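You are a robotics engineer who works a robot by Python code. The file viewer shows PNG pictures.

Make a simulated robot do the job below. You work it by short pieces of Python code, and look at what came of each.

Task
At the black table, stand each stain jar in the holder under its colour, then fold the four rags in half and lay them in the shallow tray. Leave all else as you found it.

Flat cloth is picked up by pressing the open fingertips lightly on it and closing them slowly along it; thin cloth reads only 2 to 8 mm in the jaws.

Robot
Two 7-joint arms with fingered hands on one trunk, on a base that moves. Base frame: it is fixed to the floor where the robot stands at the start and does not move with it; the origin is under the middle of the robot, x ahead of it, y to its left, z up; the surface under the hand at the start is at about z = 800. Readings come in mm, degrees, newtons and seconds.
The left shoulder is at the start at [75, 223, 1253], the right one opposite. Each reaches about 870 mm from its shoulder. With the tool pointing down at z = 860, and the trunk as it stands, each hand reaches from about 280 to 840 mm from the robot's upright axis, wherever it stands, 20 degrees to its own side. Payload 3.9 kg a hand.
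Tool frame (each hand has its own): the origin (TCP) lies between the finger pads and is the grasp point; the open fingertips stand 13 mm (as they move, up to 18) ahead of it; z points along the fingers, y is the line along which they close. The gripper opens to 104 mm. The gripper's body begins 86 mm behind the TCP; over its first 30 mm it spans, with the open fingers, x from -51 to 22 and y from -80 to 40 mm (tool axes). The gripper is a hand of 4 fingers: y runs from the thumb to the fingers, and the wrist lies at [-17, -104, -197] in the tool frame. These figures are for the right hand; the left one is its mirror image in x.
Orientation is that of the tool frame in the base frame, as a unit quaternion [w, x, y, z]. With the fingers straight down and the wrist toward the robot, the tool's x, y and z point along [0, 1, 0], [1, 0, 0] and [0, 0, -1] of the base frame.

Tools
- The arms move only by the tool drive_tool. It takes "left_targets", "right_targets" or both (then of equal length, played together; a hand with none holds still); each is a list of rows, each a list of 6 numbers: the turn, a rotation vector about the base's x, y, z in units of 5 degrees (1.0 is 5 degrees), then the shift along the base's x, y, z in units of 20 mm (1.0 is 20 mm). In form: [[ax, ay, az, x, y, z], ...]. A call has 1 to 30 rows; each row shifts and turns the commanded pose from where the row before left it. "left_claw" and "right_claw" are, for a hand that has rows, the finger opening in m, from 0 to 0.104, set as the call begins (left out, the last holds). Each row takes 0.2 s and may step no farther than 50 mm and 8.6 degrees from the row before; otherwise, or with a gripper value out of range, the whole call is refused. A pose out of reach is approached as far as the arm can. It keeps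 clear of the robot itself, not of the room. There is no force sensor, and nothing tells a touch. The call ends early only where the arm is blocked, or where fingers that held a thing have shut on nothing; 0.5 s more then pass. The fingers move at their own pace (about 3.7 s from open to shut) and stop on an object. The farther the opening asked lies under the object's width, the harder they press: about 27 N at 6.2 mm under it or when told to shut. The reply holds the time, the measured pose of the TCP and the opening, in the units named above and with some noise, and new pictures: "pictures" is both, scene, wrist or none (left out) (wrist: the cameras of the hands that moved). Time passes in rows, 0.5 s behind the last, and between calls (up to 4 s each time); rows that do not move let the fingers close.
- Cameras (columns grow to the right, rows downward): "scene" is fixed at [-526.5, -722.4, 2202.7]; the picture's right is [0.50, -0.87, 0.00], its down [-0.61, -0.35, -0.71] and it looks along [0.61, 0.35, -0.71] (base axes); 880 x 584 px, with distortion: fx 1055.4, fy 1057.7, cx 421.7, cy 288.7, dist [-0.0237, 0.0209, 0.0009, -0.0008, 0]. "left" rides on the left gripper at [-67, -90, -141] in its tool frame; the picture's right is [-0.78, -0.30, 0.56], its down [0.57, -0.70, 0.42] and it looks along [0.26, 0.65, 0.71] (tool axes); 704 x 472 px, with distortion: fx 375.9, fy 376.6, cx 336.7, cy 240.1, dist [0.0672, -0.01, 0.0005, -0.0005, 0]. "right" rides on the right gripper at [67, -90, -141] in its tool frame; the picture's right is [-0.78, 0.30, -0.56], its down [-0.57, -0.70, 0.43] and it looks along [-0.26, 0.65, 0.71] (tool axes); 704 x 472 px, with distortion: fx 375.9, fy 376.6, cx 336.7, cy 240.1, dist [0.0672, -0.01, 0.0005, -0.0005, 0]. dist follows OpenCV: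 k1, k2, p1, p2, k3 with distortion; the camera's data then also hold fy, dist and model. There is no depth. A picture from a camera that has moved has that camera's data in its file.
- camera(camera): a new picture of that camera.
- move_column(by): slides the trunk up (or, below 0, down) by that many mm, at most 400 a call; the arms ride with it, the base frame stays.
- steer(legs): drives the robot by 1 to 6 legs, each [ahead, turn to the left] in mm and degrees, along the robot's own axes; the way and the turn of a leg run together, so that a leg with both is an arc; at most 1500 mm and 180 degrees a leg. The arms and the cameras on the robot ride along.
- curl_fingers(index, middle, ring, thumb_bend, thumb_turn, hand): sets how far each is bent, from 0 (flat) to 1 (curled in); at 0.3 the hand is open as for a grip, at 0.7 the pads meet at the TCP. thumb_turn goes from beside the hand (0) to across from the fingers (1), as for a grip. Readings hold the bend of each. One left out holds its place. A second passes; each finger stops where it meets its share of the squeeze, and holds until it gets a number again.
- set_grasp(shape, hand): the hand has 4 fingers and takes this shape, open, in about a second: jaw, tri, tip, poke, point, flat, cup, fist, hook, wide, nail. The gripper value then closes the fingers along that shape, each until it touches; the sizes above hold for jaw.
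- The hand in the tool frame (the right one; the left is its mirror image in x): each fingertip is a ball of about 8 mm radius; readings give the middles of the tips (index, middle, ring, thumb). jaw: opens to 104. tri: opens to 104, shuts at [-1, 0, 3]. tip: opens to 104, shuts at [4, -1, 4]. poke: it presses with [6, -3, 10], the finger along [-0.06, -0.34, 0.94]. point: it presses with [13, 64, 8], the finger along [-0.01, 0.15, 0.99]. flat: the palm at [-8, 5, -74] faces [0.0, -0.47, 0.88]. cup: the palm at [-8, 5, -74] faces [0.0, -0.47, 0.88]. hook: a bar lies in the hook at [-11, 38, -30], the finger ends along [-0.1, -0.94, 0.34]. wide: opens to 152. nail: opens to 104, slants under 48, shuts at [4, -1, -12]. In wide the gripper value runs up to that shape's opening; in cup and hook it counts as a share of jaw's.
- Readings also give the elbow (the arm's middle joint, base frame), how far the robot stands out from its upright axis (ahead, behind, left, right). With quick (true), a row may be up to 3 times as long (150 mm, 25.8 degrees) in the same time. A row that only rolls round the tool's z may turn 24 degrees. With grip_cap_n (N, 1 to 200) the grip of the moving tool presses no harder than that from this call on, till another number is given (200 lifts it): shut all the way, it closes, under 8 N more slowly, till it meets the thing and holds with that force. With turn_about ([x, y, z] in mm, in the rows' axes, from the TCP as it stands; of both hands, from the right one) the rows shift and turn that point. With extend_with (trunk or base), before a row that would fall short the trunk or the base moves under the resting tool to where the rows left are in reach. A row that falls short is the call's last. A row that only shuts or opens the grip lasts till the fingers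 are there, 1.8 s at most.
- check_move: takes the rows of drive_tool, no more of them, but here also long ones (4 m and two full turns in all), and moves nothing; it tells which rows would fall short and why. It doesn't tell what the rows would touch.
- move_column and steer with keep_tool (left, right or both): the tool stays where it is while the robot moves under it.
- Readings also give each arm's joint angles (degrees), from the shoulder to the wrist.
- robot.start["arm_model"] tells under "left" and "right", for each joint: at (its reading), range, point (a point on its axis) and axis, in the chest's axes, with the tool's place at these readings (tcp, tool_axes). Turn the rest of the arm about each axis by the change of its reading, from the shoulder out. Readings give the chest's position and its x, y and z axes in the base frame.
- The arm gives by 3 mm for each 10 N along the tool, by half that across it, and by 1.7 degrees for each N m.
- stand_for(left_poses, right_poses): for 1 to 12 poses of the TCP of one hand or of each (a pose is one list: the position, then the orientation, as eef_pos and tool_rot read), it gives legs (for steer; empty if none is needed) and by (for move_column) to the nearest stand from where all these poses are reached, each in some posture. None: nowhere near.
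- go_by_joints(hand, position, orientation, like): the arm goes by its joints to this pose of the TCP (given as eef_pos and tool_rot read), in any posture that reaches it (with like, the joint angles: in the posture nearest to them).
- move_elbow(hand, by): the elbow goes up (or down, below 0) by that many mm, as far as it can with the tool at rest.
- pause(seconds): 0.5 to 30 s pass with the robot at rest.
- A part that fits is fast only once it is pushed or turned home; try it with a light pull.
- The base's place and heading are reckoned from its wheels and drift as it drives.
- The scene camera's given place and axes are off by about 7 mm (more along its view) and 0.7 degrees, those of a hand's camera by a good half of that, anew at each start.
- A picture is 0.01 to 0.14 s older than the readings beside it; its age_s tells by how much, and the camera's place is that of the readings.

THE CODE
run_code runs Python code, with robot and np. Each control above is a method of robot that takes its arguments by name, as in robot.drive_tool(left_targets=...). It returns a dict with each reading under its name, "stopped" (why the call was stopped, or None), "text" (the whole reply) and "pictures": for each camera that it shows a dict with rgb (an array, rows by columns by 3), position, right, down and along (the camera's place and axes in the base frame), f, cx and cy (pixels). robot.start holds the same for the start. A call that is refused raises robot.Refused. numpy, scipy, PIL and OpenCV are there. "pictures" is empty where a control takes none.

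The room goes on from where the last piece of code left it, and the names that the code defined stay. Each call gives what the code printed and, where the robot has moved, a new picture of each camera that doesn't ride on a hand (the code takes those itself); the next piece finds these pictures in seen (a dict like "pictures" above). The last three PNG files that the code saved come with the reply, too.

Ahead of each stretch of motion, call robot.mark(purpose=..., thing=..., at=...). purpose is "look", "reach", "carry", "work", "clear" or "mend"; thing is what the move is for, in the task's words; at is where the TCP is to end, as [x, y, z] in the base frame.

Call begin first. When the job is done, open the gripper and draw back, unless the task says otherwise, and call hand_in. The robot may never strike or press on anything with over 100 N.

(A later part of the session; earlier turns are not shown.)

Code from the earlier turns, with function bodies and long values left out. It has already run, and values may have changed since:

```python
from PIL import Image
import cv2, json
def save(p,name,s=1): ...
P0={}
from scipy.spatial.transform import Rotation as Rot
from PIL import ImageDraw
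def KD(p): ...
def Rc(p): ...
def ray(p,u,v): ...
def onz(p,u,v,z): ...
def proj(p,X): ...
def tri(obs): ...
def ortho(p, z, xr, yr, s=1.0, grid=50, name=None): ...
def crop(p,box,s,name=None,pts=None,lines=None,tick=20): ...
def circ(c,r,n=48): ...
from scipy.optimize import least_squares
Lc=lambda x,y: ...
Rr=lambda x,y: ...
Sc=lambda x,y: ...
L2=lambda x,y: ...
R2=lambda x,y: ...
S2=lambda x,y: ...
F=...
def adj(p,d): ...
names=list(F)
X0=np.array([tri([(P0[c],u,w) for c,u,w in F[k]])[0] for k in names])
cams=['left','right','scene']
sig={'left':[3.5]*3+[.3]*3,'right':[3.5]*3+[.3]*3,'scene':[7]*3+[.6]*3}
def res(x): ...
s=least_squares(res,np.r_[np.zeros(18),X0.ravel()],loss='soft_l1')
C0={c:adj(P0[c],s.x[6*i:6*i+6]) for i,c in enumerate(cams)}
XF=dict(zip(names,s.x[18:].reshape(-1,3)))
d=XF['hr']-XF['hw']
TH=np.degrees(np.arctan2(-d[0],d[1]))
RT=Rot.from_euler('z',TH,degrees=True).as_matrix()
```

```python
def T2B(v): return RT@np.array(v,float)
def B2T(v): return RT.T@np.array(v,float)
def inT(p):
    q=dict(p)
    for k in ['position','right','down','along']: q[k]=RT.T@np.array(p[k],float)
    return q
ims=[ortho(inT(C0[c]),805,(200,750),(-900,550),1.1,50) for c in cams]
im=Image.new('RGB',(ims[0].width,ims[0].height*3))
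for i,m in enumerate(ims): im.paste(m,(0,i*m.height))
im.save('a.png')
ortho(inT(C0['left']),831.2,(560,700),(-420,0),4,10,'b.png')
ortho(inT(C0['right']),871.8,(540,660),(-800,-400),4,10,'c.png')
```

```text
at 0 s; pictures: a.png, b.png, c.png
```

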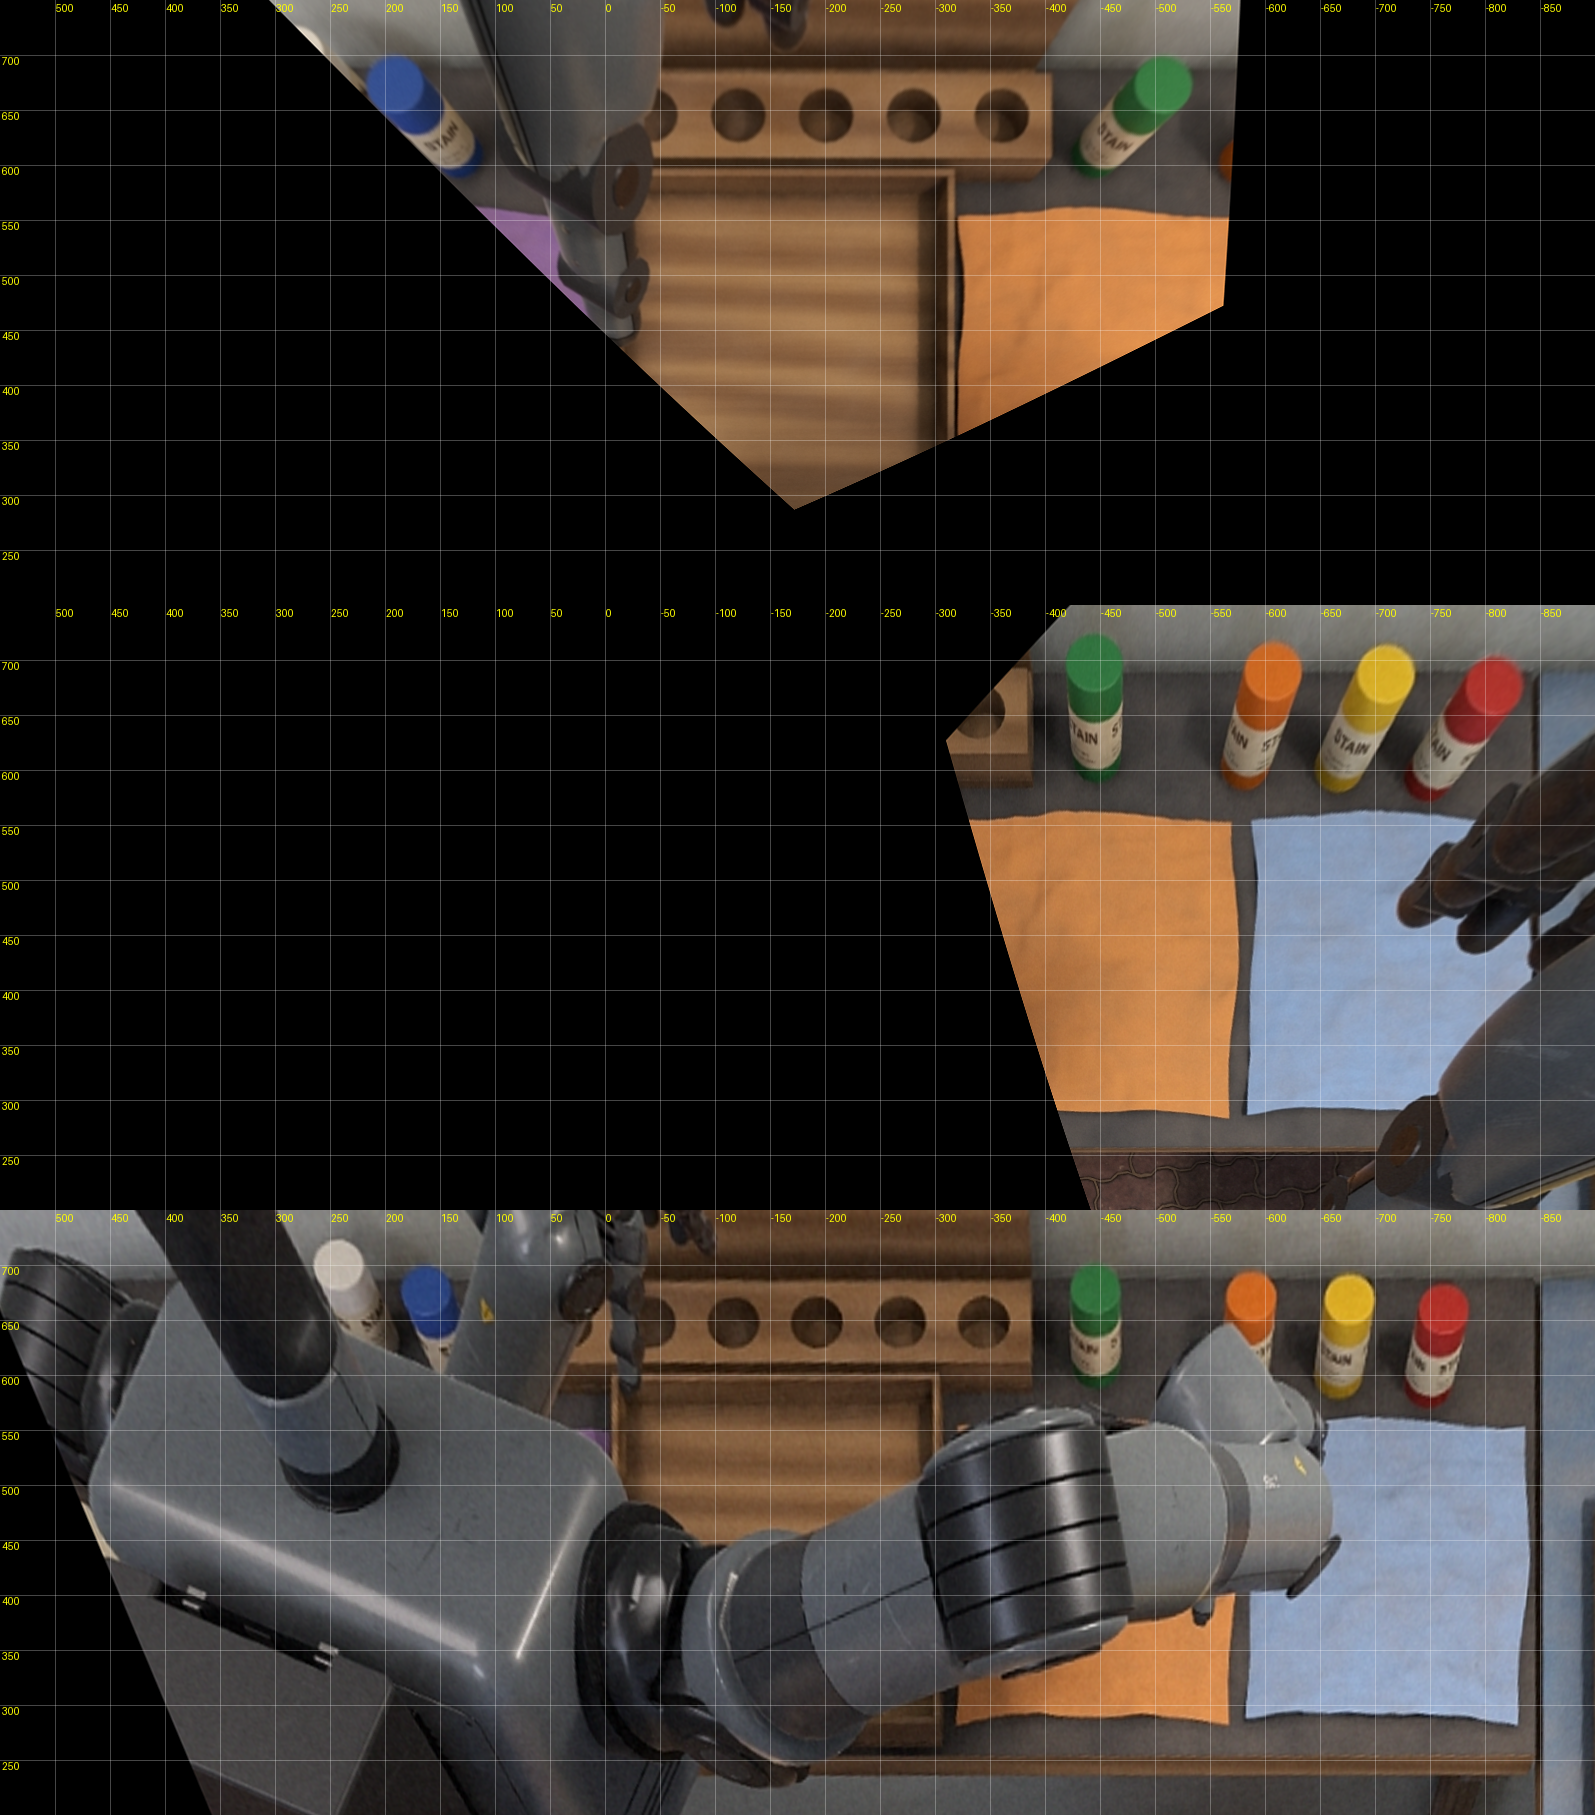

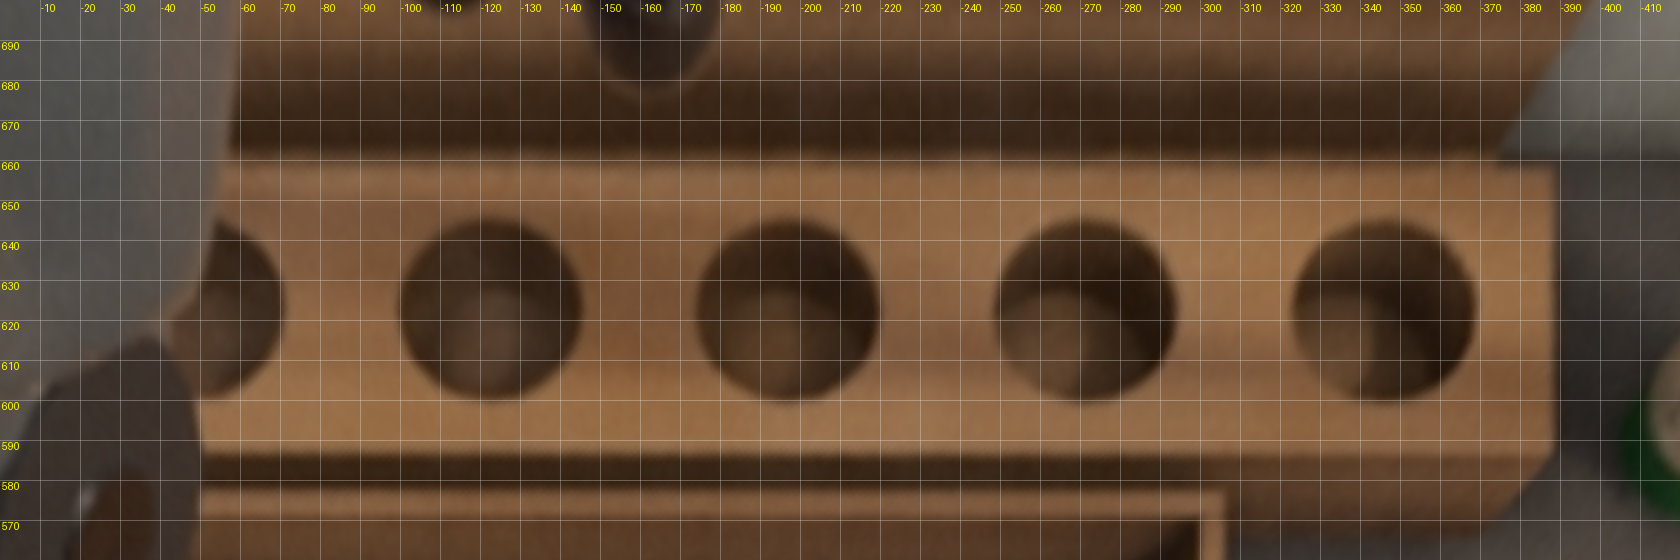

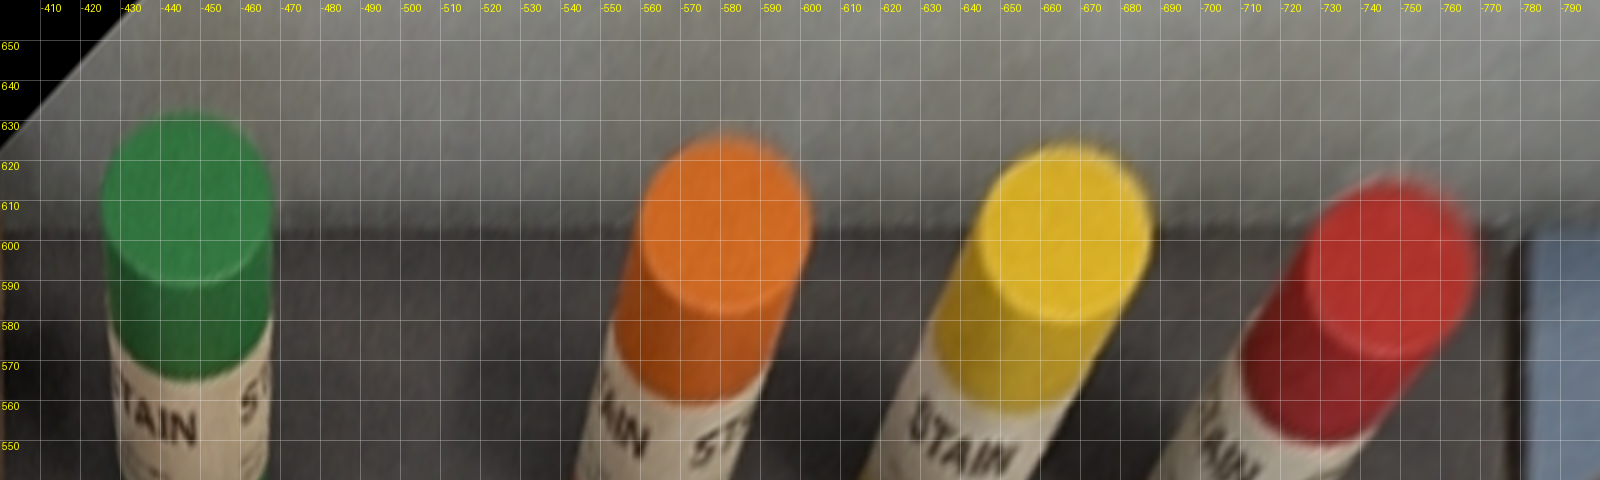

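```python
AM=robot.start['arm_model']
def q2R(q): return Rot.from_quat([q[1],q[2],q[3],q[0]]).as_matrix()
def R2q(R):
    x,y,z,w=Rot.from_matrix(R).as_quat(); return [float(w),float(x),float(y),float(z)]
ARM={}
for h in ['left','right']:
    m=AM[h]; ax=np.array(m['axis'],float); ax/=np.linalg.norm(ax,axis=1)[:,None]
    U,_,Vt=np.linalg.svd(np.array(m['tool_axes'],float).T)
    ARM[h]=dict(at=np.array(m['at']),rng=np.array(m['range']),pt=np.array(m['point'],float),ax=ax,tcp=np.array(m['tcp'],float),R=U@Vt)
def rod(a,t):
    K=np.array([[0,-a[2],a[1]],[a[2],0,-a[0]],[-a[1],a[0],0]]); return np.eye(3)+np.sin(t)*K+(1-np.cos(t))*K@K
def fk(h,q):
    A=ARM[h]; R=np.eye(3); t=np.zeros(3); P=[];W=[]
    for i in range(7):
        P.append(R@A['pt'][i]+t); W.append(R@A['ax'][i])
        Ri=rod(A['ax'][i],np.radians(q[i]-A['at'][i])); t=t+R@(A['pt'][i]-Ri@A['pt'][i]); R=R@Ri
    return R@A['tcp']+t,R@A['R'],np.array(P),np.array(W)
def ik(h,p,R,q0,it=60,pull=0.0,qref=None):
    A=ARM[h]; q=np.array(q0,float); lo,hi=A['rng'][:,0]+2,A['rng'][:,1]-2
    for k in range(it):
        x,Rx,P,W=fk(h,q)
        e=np.r_[(p-x)/300,Rot.from_matrix(R@Rx.T).as_rotvec()]
        if np.linalg.norm(e)<3e-4 and (pull==0 or k>25): break
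        J=np.vstack([np.cross(W,x-P).T/300,W.T]); n=np.linalg.norm(e)
        if n>0.4: e=e*0.4/n
        free=np.ones(7)
        for _ in range(3):
            Jf=J*free; Ji=Jf.T@np.linalg.inv(Jf@Jf.T+1e-3*np.eye(6)); dq=np.degrees(Ji@e)
            if pull and k<25:
                mid=A['rng'].mean(1); half=(A['rng'][:,1]-A['rng'][:,0])/2
                g=-((q-mid)/half)**5*20 if qref is None else (qref-q)*.3
                dq+=pull*(np.diag(free)-Ji@Jf)@g
            bad=((q+dq<lo)&(dq<0)&(q<=lo+1e-6))|((q+dq>hi)&(dq>0)&(q>=hi-1e-6))
            if not bad.any(): break
            free[bad]=0
        q=np.clip(q+dq,lo,hi)
    x,Rx,P,W=fk(h,q)
    return q,np.linalg.norm(p-x)+300*np.linalg.norm(Rot.from_matrix(R@Rx.T).as_rotvec()),P
def Rz(d): return Rot.from_euler('z',d,degrees=True).as_matrix()
def Ry(d): return Rot.from_euler('y',d,degrees=True).as_matrix()
def Rx(d): return Rot.from_euler('x',d,degrees=True).as_matrix()
RD=np.array([[0,1,0],[1,0,0],[0,0,-1.]]).T
def ikT(h,pT,RTl,stand,q0,**k):
    a,b,hd,zc=stand; Rs=Rz(hd)
    q,e,P=ik(h,Rs.T@(np.array(pT,float)-[a,b,zc]),Rs.T@RTl,q0,**k)
    return q,e,P@Rs.T+[a,b,zc]
rg=np.random.default_rng(0)
def sols(h,pT,RTl,stand,n=14):
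    out=[]; A=ARM[h]
    for i in range(n):
        q0=A['rng'][:,0]+(A['rng'][:,1]-A['rng'][:,0])*rg.uniform(.15,.85,7)
        q,e,P=ikT(h,pT,RTl,stand,q0,pull=1)
        if e<1 and not any(np.abs(q-o[0]).max()<25 for o in out): out.append((q,P[3]))
    return out
for h in ARM:
    for j4 in [2,10,20,40]:
        q=ARM[h]['at'].copy(); q[3]=j4; x,R,P,W=fk(h,q); w=x+R@np.array([-17 if h=='right' else 17,-104,-197]); print(h,j4,np.linalg.norm(w-P[1]))
r=robot.check_move(right_targets=[[0,0,0,10,0,-5]]); print(r['text'])
print(B2T(onz(C0['scene'],317/2-.5,495/2-.5,871.8)), B2T(onz(C0['scene'],200/5+229.5,519/5+189.5,830)))
```

```text
left 2 634.1811642719226
left 10 634.8840851330539
left 20 631.480100114688
left 40 610.5427601072112
right 2 633.440168916145
right 10 633.3295862615787
right 20 628.9121738794383
right 40 605.9892075266497
every row is in reach
right fingertips at the last pose, as now bent (base frame): [[703.0, -401.0, 953.0], [704.0, -424.0, 952.0], [704.0, -448.0, 956.0], [584.0, -414.0, 954.0]]
[631.4 207.7 871.8] [576.1 -14.  830. ]
at 0 s; pictures: scene
```

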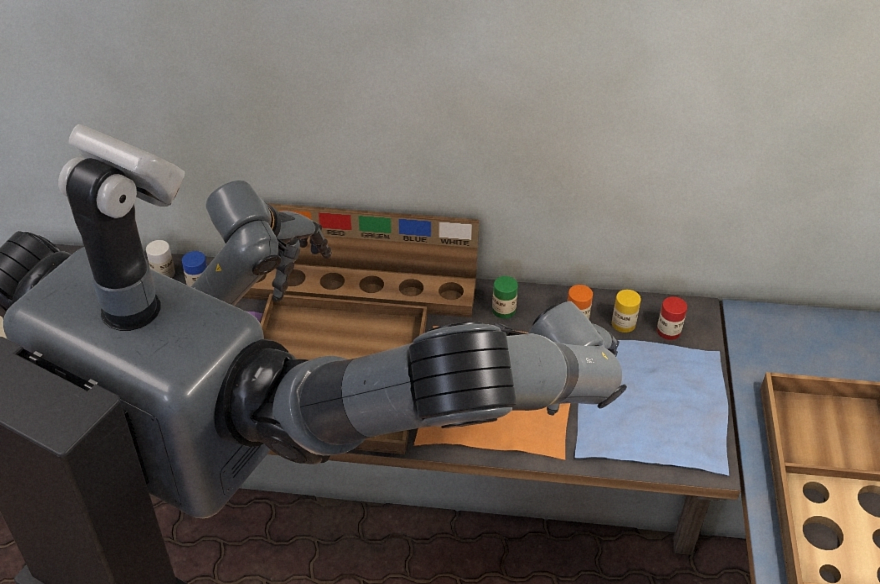

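```python
def ORI(h,psi,phi=0,pit=0):
    # psi: yaw (+ = wrist outward); phi: lean about closing axis (- = index lower); pit: fingers point ahead
    s=1 if h=='right' else -1
    return Rz(s*psi)@Ry(-pit)@Rx(s*phi)@RD
print(np.round(ORI('right',90,-15).T,2).tolist(), np.round(ORI('left',90,-15).T,2).tolist())
JAR={'green':(609.5,-445.6),'orange':(603,-580.5),'yellow':(601,-666),'red':(592,-747.5),'blue':(608,133),'white':(631,208)}
HOLE={c:np.array([622.3,-346.2+74.55*i]) for i,c in enumerate(['white','blue','green','red','orange','yellow'])}
for fw in [120,150]:
    st=(fw*np.cos(np.radians(TH)),-fw*np.sin(np.radians(TH)),-TH,1253)
    print('fw',fw)
    for h,nm,p,psi in [('right','red',JAR['red'],-15),('right','yel',JAR['yellow'],0),('right','green',JAR['green'],20),('right','hyel',HOLE['yellow'],85),('right','hgreen',HOLE['green'],85),('left','white',JAR['white'],85),('left','blue',JAR['blue'],85),('left','hwhite',HOLE['white'],85)]:
        for z in [862,930]:
            q,e,P=ikT(h,[*p,z],ORI(h,psi,-15),st,ARM[h]['at'],pull=.5)
            print(h,nm,z,q.round(0),round(e,1),P[3].round(0))
pr=inT(C0['right']); pl=inT(C0['left'])
g=JAR['green']
ln=[circ([*g,871.8],21.5),circ([*g,850],21.5),circ([*g,815],22),circ([*g,803.4],19)]
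a=crop(pr,(110,5,190,100),9,lines=ln);b=crop(pl,(460,10,540,105),9,lines=ln)
im=Image.new('RGB',(a.width*2,a.height)); im.paste(a,(0,0)); im.paste(b,(a.width,0)); im.save('a.png')
```

```text
[[-0.97, 0.0, -0.26], [0.0, 1.0, 0.0], [0.26, -0.0, -0.97]] [[0.97, 0.0, 0.26], [0.0, -1.0, 0.0], [0.26, 0.0, -0.97]]
fw 120
right red 862 [-64. 145.  28. 105. 128. -13.  -5.] 369.4 [ 162. -517. 1386.]
right red 930 [-64. 145.  25.  91.  69.  -9.  53.] 116.3 [ 161. -518. 1385.]
right yel 862 [-64. 145.  36. 104. 146.  -8. -32.] 283.1 [ 165. -515. 1388.]
right yel 930 [-64. 145.  24. 102.  61.  -5.  50.] 142.8 [ 161. -518. 1384.]
right green 862 [-64. 145.  26. 123.  34.   0.  59.] 280.5 [ 162. -518. 1385.]
right green 930 [-64. 145.  35. 113.  23. -10.  75.] 88.4 [ 165. -515. 1388.]
right hyel 862 [-64. 145.  57. 142.  75.  -3. -11.] 377.2 [ 169. -509. 1396.]
right hyel 930 [-64. 145.  64. 142.  81.  -6. -12.] 346.2 [ 170. -507. 1399.]
right hgreen 862 [-64. 145.  55. 138. 103.  -6. -42.] 262.1 [ 169. -510. 1395.]
right hgreen 930 [-64. 145.  59. 131. 115. -12. -52.] 216.7 [ 170. -508. 1397.]
left white 862 [-21.  25.  27. 118.  67. -85. -79.] 0.0 [ 239.  286. 1008.]
left white 930 [-23.  34.  31. 125.  75. -87. -70.] 0.0 [ 247.  322. 1034.]
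left blue 862 [-22.  19.  18. 127.  56. -84. -71.] 0.0 [219. 257. 994.]
left blue 930 [-21.  25.  22. 135.  63. -88. -62.] 0.0 [ 236.  284. 1007.]
left hwhite 862 [ 35.  14. -51.  87.  25. -58.  -6.] 0.0 [ 452.   80. 1032.]
left hwhite 930 [ 39.  15. -47.  94.  28. -68.  -5.] 0.0 [ 465.   76. 1044.]
fw 150
right red 862 [-64. 145.  31. 102. 127.  -1.  -4.] 298.2 [ 191. -528. 1386.]
right red 930 [-64. 145.  25.  92.  72. -11.  50.] 94.8 [ 189. -530. 1385.]
right yel 862 [-64. 145.  28.  97. 162.   4. -51.] 153.2 [ 190. -529. 1386.]
right yel 930 [-64. 145.  31. 103.  92.  -3.  19.] 156.1 [ 191. -528. 1386.]
right green 862 [-64. 145.  24. 118.  10.  -4.  83.] 198.9 [ 188. -530. 1384.]
right green 930 [-64. 145.  34. 115.  14. -11.  83.] 68.9 [ 192. -528. 1387.]
right hyel 862 [-64. 145.  52. 142.  47.  -0.  13.] 369.1 [ 196. -522. 1394.]
right hyel 930 [-64. 145.  57. 142.  47.  -2.  17.] 342.1 [ 197. -521. 1396.]
right hgreen 862 [-64. 145.  49. 137.  92.  -4. -35.] 238.6 [ 196. -523. 1393.]
right hgreen 930 [-64. 145.  58. 134. 109. -10. -46.] 197.6 [ 197. -521. 1396.]
left white 862 [-25.  23.  30. 122.  68. -86. -80.] 0.0 [ 239.  275. 1011.]
left white 930 [-32.  38.  33. 128.  81. -81. -70.] 0.0 [ 241.  338. 1064.]
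left blue 862 [-28.  18.  19. 131.  58. -83. -73.] 0.0 [ 217.  250. 1002.]
left blue 930 [-27.  24.  25. 139.  65. -88. -64.] 0.0 [ 232.  277. 1014.]
left hwhite 862 [ 31.  15. -52.  93.  21. -60.  -3.] 0.0 [ 467.   84. 1021.]
left hwhite 930 [ 35.  16. -49. 100.  25. -70.  -3.] 0.0 [ 483.   79. 1033.]
at 0 s; pictures: a.png
```

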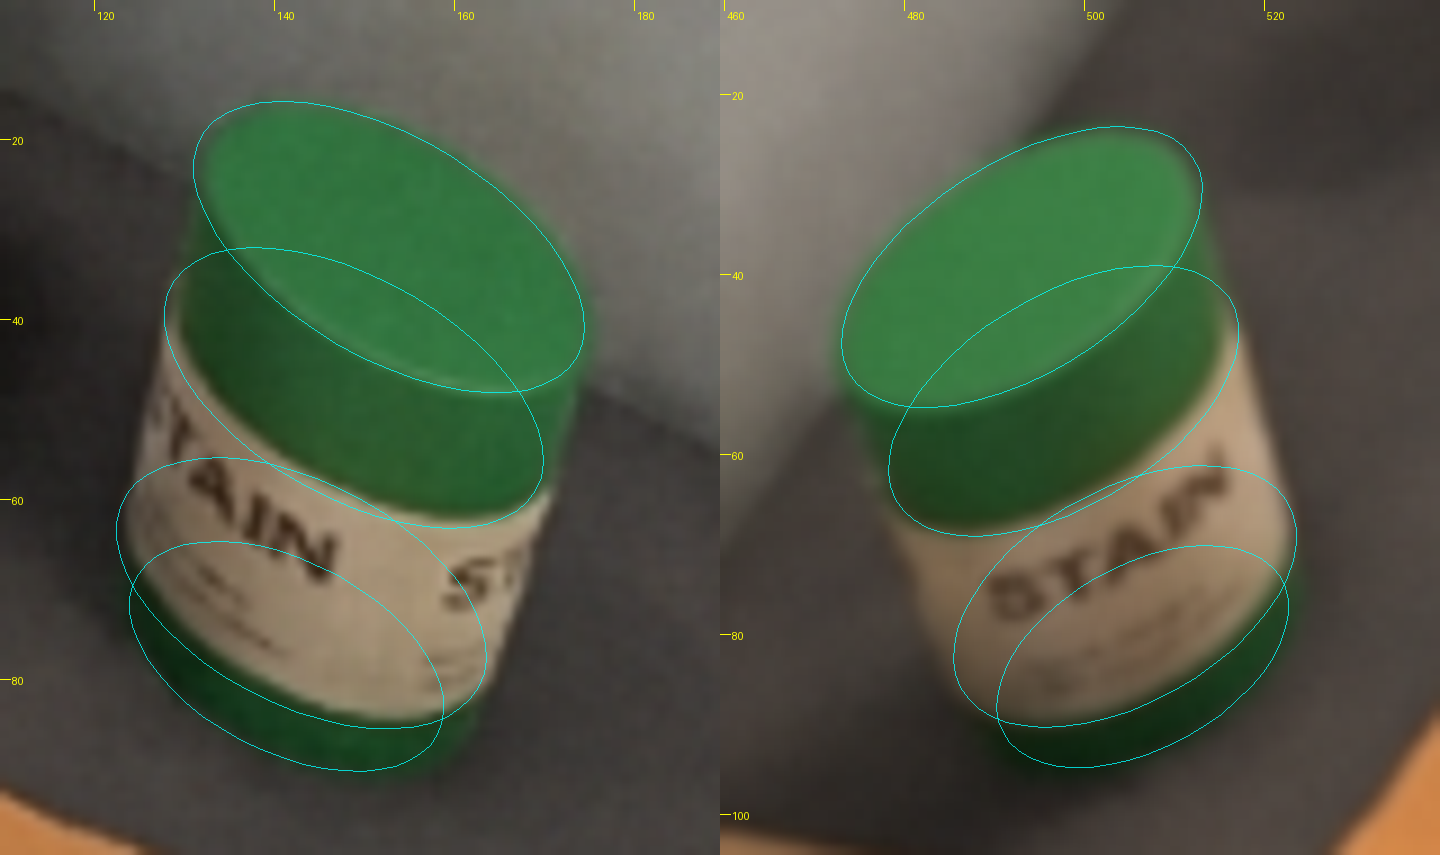

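```python
fw=130; st=(fw*np.cos(np.radians(TH)),-fw*np.sin(np.radians(TH)),-TH,1253)
for h,nm,p,psi in [('right','red',JAR['red'],-15),('right','green',JAR['green'],20),('right','hyel',HOLE['yellow'],85),('right','hgreen',HOLE['green'],85)]:
    print(nm)
    for q,el in sols(h,[*p,880],ORI(h,psi,-15),st,20): print('  ',q.round(0),el.round(0))
from scipy.spatial.transform import Slerp
def follow(h,q,poses,st,pull=.3,n=12,show=True):
    a,b,hd,zc=st; x,R,_,_=fk(h,q); p0=Rz(hd)@x+[a,b,zc]; R0=Rz(hd)@R
    for p1,R1 in poses:
        sl=Slerp([0,1],Rot.from_matrix([R0,R1])); em=0
        for t in np.linspace(0,1,n+1)[1:]:
            q,e,P=ikT(h,p0+(np.array(p1)-p0)*t,sl(t).as_matrix(),st,q,it=30,pull=pull); em=max(em,e)
        if show: print(h,np.array(p1),q.round(0),round(em,1),P[3].round(0))
        p0,R0=np.array(p1,float),R1
    return q
seq=[([*JAR['red'],900],ORI('right',-15,-15)),([*HOLE['red'],900],ORI('right',85,-15)),([*JAR['yellow'],900],ORI('right',0,-15)),([*HOLE['yellow'],900],ORI('right',85,-15))]
q=follow('right',ARM['right']['at'],seq,st,pull=0.02)
```

```text
red
   [  70.   64. -106.   68.   62.  -20.   38.] [ 220. -558. 1244.]
   [ 74.   4. 102.  47. -49. -46. -65.] [ 374. -383. 1175.]
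   [ 55.  61. -70.  45. -90.  30. 163.] [ 209. -554. 1196.]
   [  37.   45.  -13.   46. -132.   47.  154.] [ 201. -523. 1114.]
   [ 34.  28.  -0.  60.  21. -56. -16.] [ 230. -466. 1063.]
   [  83.   58. -141.   55.   -4.    7.  126.] [ 256. -542. 1274.]
   [ 71.   1. 113.  64. 144.  49.  90.] [ 370. -371. 1153.]
   [ 38.  53. -42.  65.  46. -44.   9.] [ 188. -536. 1130.]
green
   [ 15.  21. -21. 102.  23. -67. -19.] [ 161. -409.  998.]
   [  19.   31.  -13.   90. -140.   62.  148.] [ 159. -458. 1027.]
   [ 40.  59. -64. 106.  36. -43.  21.] [ 172. -549. 1148.]
   [ 103.   50. -134.   89. -123.    8. -130.] [ 304. -494. 1353.]
hyel
   [  50.   -1.  -55.   63. -119.   56.  121.] [ 333. -314. 1074.]
   [ 44.  -3. -62.  82.  47. -61. -38.] [ 313. -304. 1052.]
   [  94.    4. -117.   68.  -28.   15.  104.] [ 406. -313. 1255.]
   [ 83.   9. -98.  85.  73. -26. -12.] [ 396. -343. 1211.]
   [ 122.  -14. -131.   64. -138.  -18. -108.] [ 385. -184. 1336.]
   [  86.    6. -104.   64.  -57.   24.  120.] [ 400. -329. 1219.]
hgreen
   [ 67.  38. -87.  77. -63.  37.  98.] [ 313. -485. 1185.]
   [  88.   36. -119.   84.  -15.   21.   70.] [ 347. -464. 1271.]
   [ 112.   17. -135.   80. -147.  -25. -128.] [ 389. -349. 1358.]
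   [  99.   32. -132.   92.   27.   16.   38.] [ 364. -434. 1315.]
   [ 53.  36. -67.  98.  79. -50. -51.] [ 283. -482. 1128.]
right [ 592.  -747.5  900. ] [-64. 145.  20.  92.  41.  -7.  81.] 527.6 [ 168. -523. 1383.]
right [ 622.3 -122.6  900. ] [-64. 145.  61. 129. 162. -12. -96.] 450.3 [ 179. -512. 1398.]
right [ 601 -666  900] [-64. 145.  31.  93. 162.   0. -51.] 251.9 [ 172. -520. 1386.]
right [622.3  26.6 900. ] [-64. 145.  68. 137. 162.  -6. -90.] 388.9 [ 180. -510. 1400.]
at 0 s; pictures: none, as the robot has not moved
```

```python
S=dict(robot.start)
TO=np.zeros(3)   # table frame: T = RT.T @ base + TO
def B2T(v): return RT.T@np.array(v,float)+TO
def T2B(v): return RT@(np.array(v,float)-TO)
def inT(p):
    q=dict(p)
    for k in ['right','down','along']: q[k]=RT.T@np.array(p[k],float)
    q['position']=B2T(p['position']); return q
def upd(r):
    S.update({k:v for k,v in r.items() if k!='pictures'})
    if r.get('stopped'): print('STOPPED:',r['stopped'])
    return r
def pose(h,s=None):
    s=s or S; return B2T(s[h+'_eef_pos']),RT.T@q2R(s[h+'_tool_rot'])
def stand():
    c=B2T(S['chest position']); ax=RT.T@np.array(S['chest axes'][0]); return (c[0],c[1],np.degrees(np.arctan2(ax[1],ax[0])),c[2])
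def rep(hs=('left','right')):
    for h in hs:
        p,R=pose(h); print(h,p,'y',np.round(R[:,1],2).tolist(),'z',np.round(R[:,2],2).tolist(),'w',S[h+'_width'],'q',np.round(S[h+'_joint angles']).tolist(),'el',B2T(S[h+'_elbow']).round(0))
    print('t',S['time'],'stand',np.array(stand()))
def mark(purpose,thing,atT): robot.mark(purpose=purpose,thing=thing,at=[round(float(v),1) for v in T2B(atT)])
LOG=[]
def snap(c):
    r=upd(robot.camera(camera=c)); p=dict(r['pictures'][c]); p['cam']=c; p['S']=dict(S); p['id']=len(LOG); LOG.append(p); return p
mark('reach','stain jars',pose('left')[0]+[120,-51,0])
r=upd(robot.steer(legs=[[130,0]])); print(r['text'])
P1={c:snap(c) for c in cams}
save(P1['left'],'a.png',2); save(P1['right'],'b.png',2); rep()
```

```text
time: 1.7
left_eef_pos: [560.9, 52.4, 1048.7]
left_tool_rot: [-0.003, 0.71, 0.705, -0.001]
left_width: 103.7
left_shape: jaw
left_bend: [0.3, 0.3, 0.3, 0.3, 0.98]
left_fingertips: [[-11.9, 58.6, 2.5], [11.1, 61.0, 4.3], [34.7, 61.1, 0.0], [-0.2, -60.4, 0.8]]
left_joint angles: [13.5, 1.5, -40.2, 134.1, -17.1, -114.7, 34.1]
left_elbow: [290.0, 208.0, 976.0]
right_eef_pos: [575.1, -413.4, 1054.6]
right_tool_rot: [0.003, 0.705, 0.71, 0.001]
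right_width: 103.7
right_shape: jaw
right_bend: [0.3, 0.3, 0.3, 0.3, 0.98]
right_fingertips: [[12.5, 58.6, 3.3], [-10.4, 60.3, 3.9], [-34.9, 59.8, -0.2], [0.3, -59.8, 1.3]]
right_joint angles: [14.8, 138.4, -51.3, 122.9, -30.6, 10.2, 151.4]
right_elbow: [189.1, -431.8, 1454.8]
trunk travel left (down, up): [-706.0, 234.0]
robot x, y, heading: [128.7, -0.1, -0.1]
stands out: [520.0, 240.0, 290.0, 540.0]
chest position: [130.9, 0.2, 1252.8]
chest axes: [[1.0, 0.0002, -0.0016], [-0.0002, 1.0, 0.0002], [0.0016, -0.0002, 1.0]]
left [ 536.5 -172.  1048.7] y [0.92, -0.4, -0.01] z [-0.0, 0.0, -1.0] w 103.7 q [14.0, 2.0, -40.0, 134.0, -17.0, -115.0, 34.0] el [348.  77. 976.]
right [ 366.7 -606.  1054.6] y [0.92, -0.39, 0.01] z [0.0, -0.0, -1.0] w 103.7 q [15.0, 138.0, -51.0, 123.0, -31.0, 10.0, 151.0] el [   4. -471. 1455.]
t 1.7 stand [ 120.5  -51.2  -23.1 1252.8]
at 2 s; pictures: scene, a.png, b.png
```

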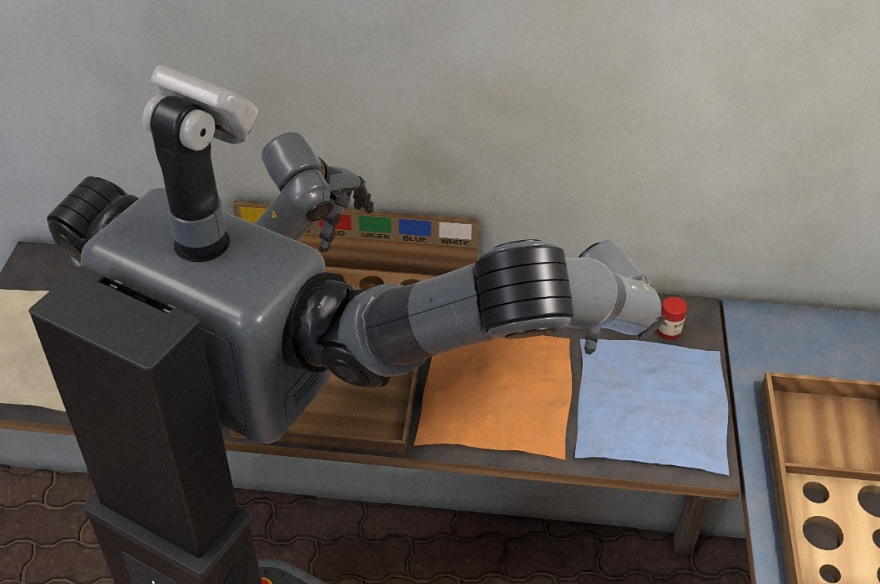

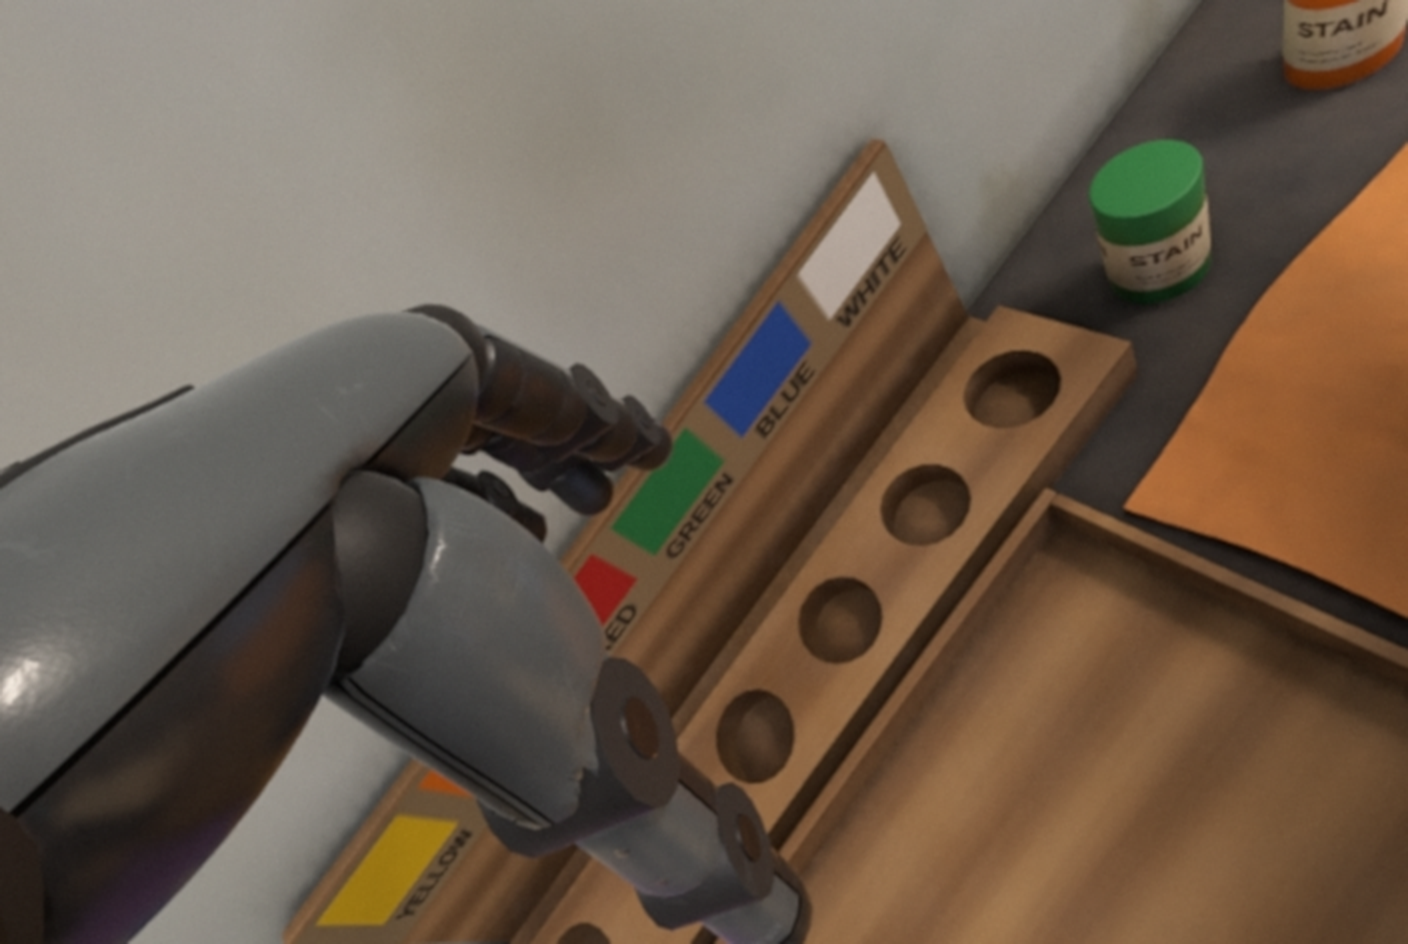

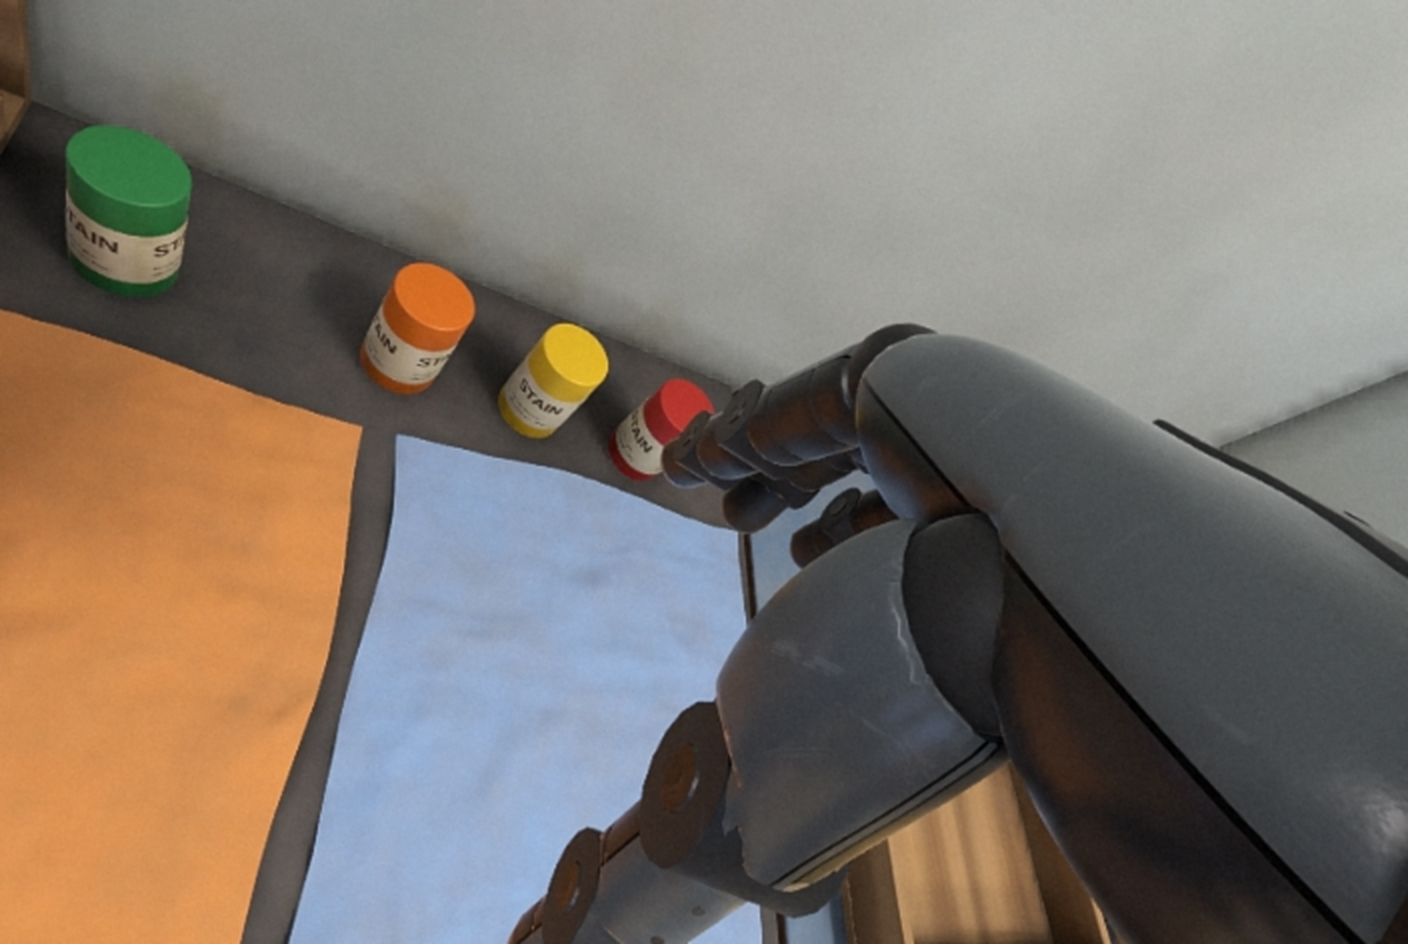

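```python
from scipy.interpolate import CubicSpline, PchipInterpolator
def dense(p0,R0,way,round_=0):
    P=[np.array(p0,float)]+[np.array(w[0],float) for w in way]; Rs=[R0]
    for w in way: Rs.append(Rs[-1] if w[1] is None else w[1])
    L=[0]
    for i in range(1,len(P)): L.append(L[-1]+max(np.linalg.norm(P[i]-P[i-1]),np.degrees(Rot.from_matrix(Rs[i]@Rs[i-1].T).magnitude())*5.5,1e-3))
    t=np.linspace(0,L[-1],400)
    pp=PchipInterpolator(L,np.array(P))(t) if len(P)>2 else np.array([P[0]+(P[1]-P[0])*x/L[-1] for x in t])
    rr=Slerp(L,Rot.from_matrix(Rs))(np.clip(t,0,L[-1]))
    return pp,rr
def mkrows(ps,rs):
    rows=[]
    for i in range(1,len(ps)):
        rv=(rs[i]*rs[i-1].inv()).as_rotvec()
        rows.append([float(x) for x in np.r_[np.degrees(RT@rv)/5,RT@(ps[i]-ps[i-1])/20]])
    return rows
def plan(ways,v=40,w=7.5,n=None,ease=True,start=None):
    D={};
    for h,way in ways.items():
        p0,R0=(start or {}).get(h) or pose(h); D[h]=dense(p0,R0,way)
    ds=np.zeros(399)
    for pp,rr in D.values():
        ds=np.maximum(ds,np.maximum(np.linalg.norm(np.diff(pp,axis=0),axis=1)/v,np.degrees((rr[1:]*rr[:-1].inv()).magnitude())/w))
    s=np.r_[0,np.cumsum(ds+1e-9)]; tot=s[-1]
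    if n is None: n=max(1,int(np.ceil(tot+(1.2 if ease and tot>1.5 else 0))))
    wt=np.ones(n)
    if ease and n>=3: wt[0]=.5; wt[-1]=.35
    cs=np.r_[0,np.cumsum(wt)]/wt.sum()*tot; idx=np.interp(cs,s,np.arange(400))
    out={};tr={}
    for h,(pp,rr) in D.items():
        ps=np.stack([np.interp(idx,np.arange(400),pp[:,k]) for k in range(3)],1); rs=Slerp(np.arange(400),rr)(np.clip(idx,0,399))
        out[h+'_targets']=mkrows(ps,rs); tr[h]=(ps,rs)
    return out,tr
def chk(ways,**k):
    rows,tr=plan(ways,**k); r=robot.check_move(**rows); print(len(list(rows.values())[0]),'rows:',r['text'][:900]); return tr
def go(ways,claw=None,v=40,w=7.5,n=None,ease=True,hold=0,quiet=False,**k):
    rows,tr=plan(ways,v,w,n,ease)
    for key in rows: rows[key]=rows[key]+[[0.]*6]*hold
    for h,c in (claw or {}).items(): k[h+'_claw']=c/1000
    N=len(list(rows.values())[0])
    for i in range(0,N,30):
        r=upd(robot.drive_tool(**{a:b[i:i+30] for a,b in rows.items()},**k))
        if r['stopped']: print(r['text'][:600]); break
    if not quiet: rep(list(ways))
    return r
mark('reach','blue stain jar',[608,133,925])
for h in ['left','right']:
    r=upd(robot.set_grasp(shape='tri',hand=h)); print(r[h+'_fingertips'],r[h+'_bend'],r[h+'_width'])
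chk({'left':[([585,133,925],ORI('left',65,-15))]})
chk({'right':[([590,-446,925],ORI('right',30,-15))]})
p=snap('left'); crop(p,(320,150,600,420),5,'a.png')
```

```text
[[-11.9, 58.6, 2.5], [11.1, 61.0, 4.3], [29.8, -8.2, -48.0], [-0.2, -60.4, 0.8]] [0.3, 0.3, 0.92, 0.3, 0.98] 103.7
[[12.5, 58.6, 3.3], [-10.4, 60.3, 3.9], [-30.2, -7.1, -48.6], [0.3, -59.8, 1.3]] [0.3, 0.3, 0.92, 0.3, 0.98] 103.9
10 rows: left hand would fall short: row 4, 5, 6, 7, 8, 9, 10 (row 4: the arm would meet the robot's body; short by 29.0 mm and 4.0 degrees; another posture of the arm reaches the last pose; with extend_with the robot looks for a place from which the rows are in reach)
left fingertips at the last pose, as now bent (base frame): [[523.0, 304.0, 919.0], [538.0, 320.0, 924.0], [491.0, 368.0, 984.0], [441.0, 392.0, 924.0]]
9 rows: every row is in reach
right fingertips at the last pose, as now bent (base frame): [[745.0, -125.0, 919.0], [763.0, -138.0, 924.0], [727.0, -194.0, 980.0], [682.0, -227.0, 924.0]]
at 4 s; pictures: scene, a.png
```

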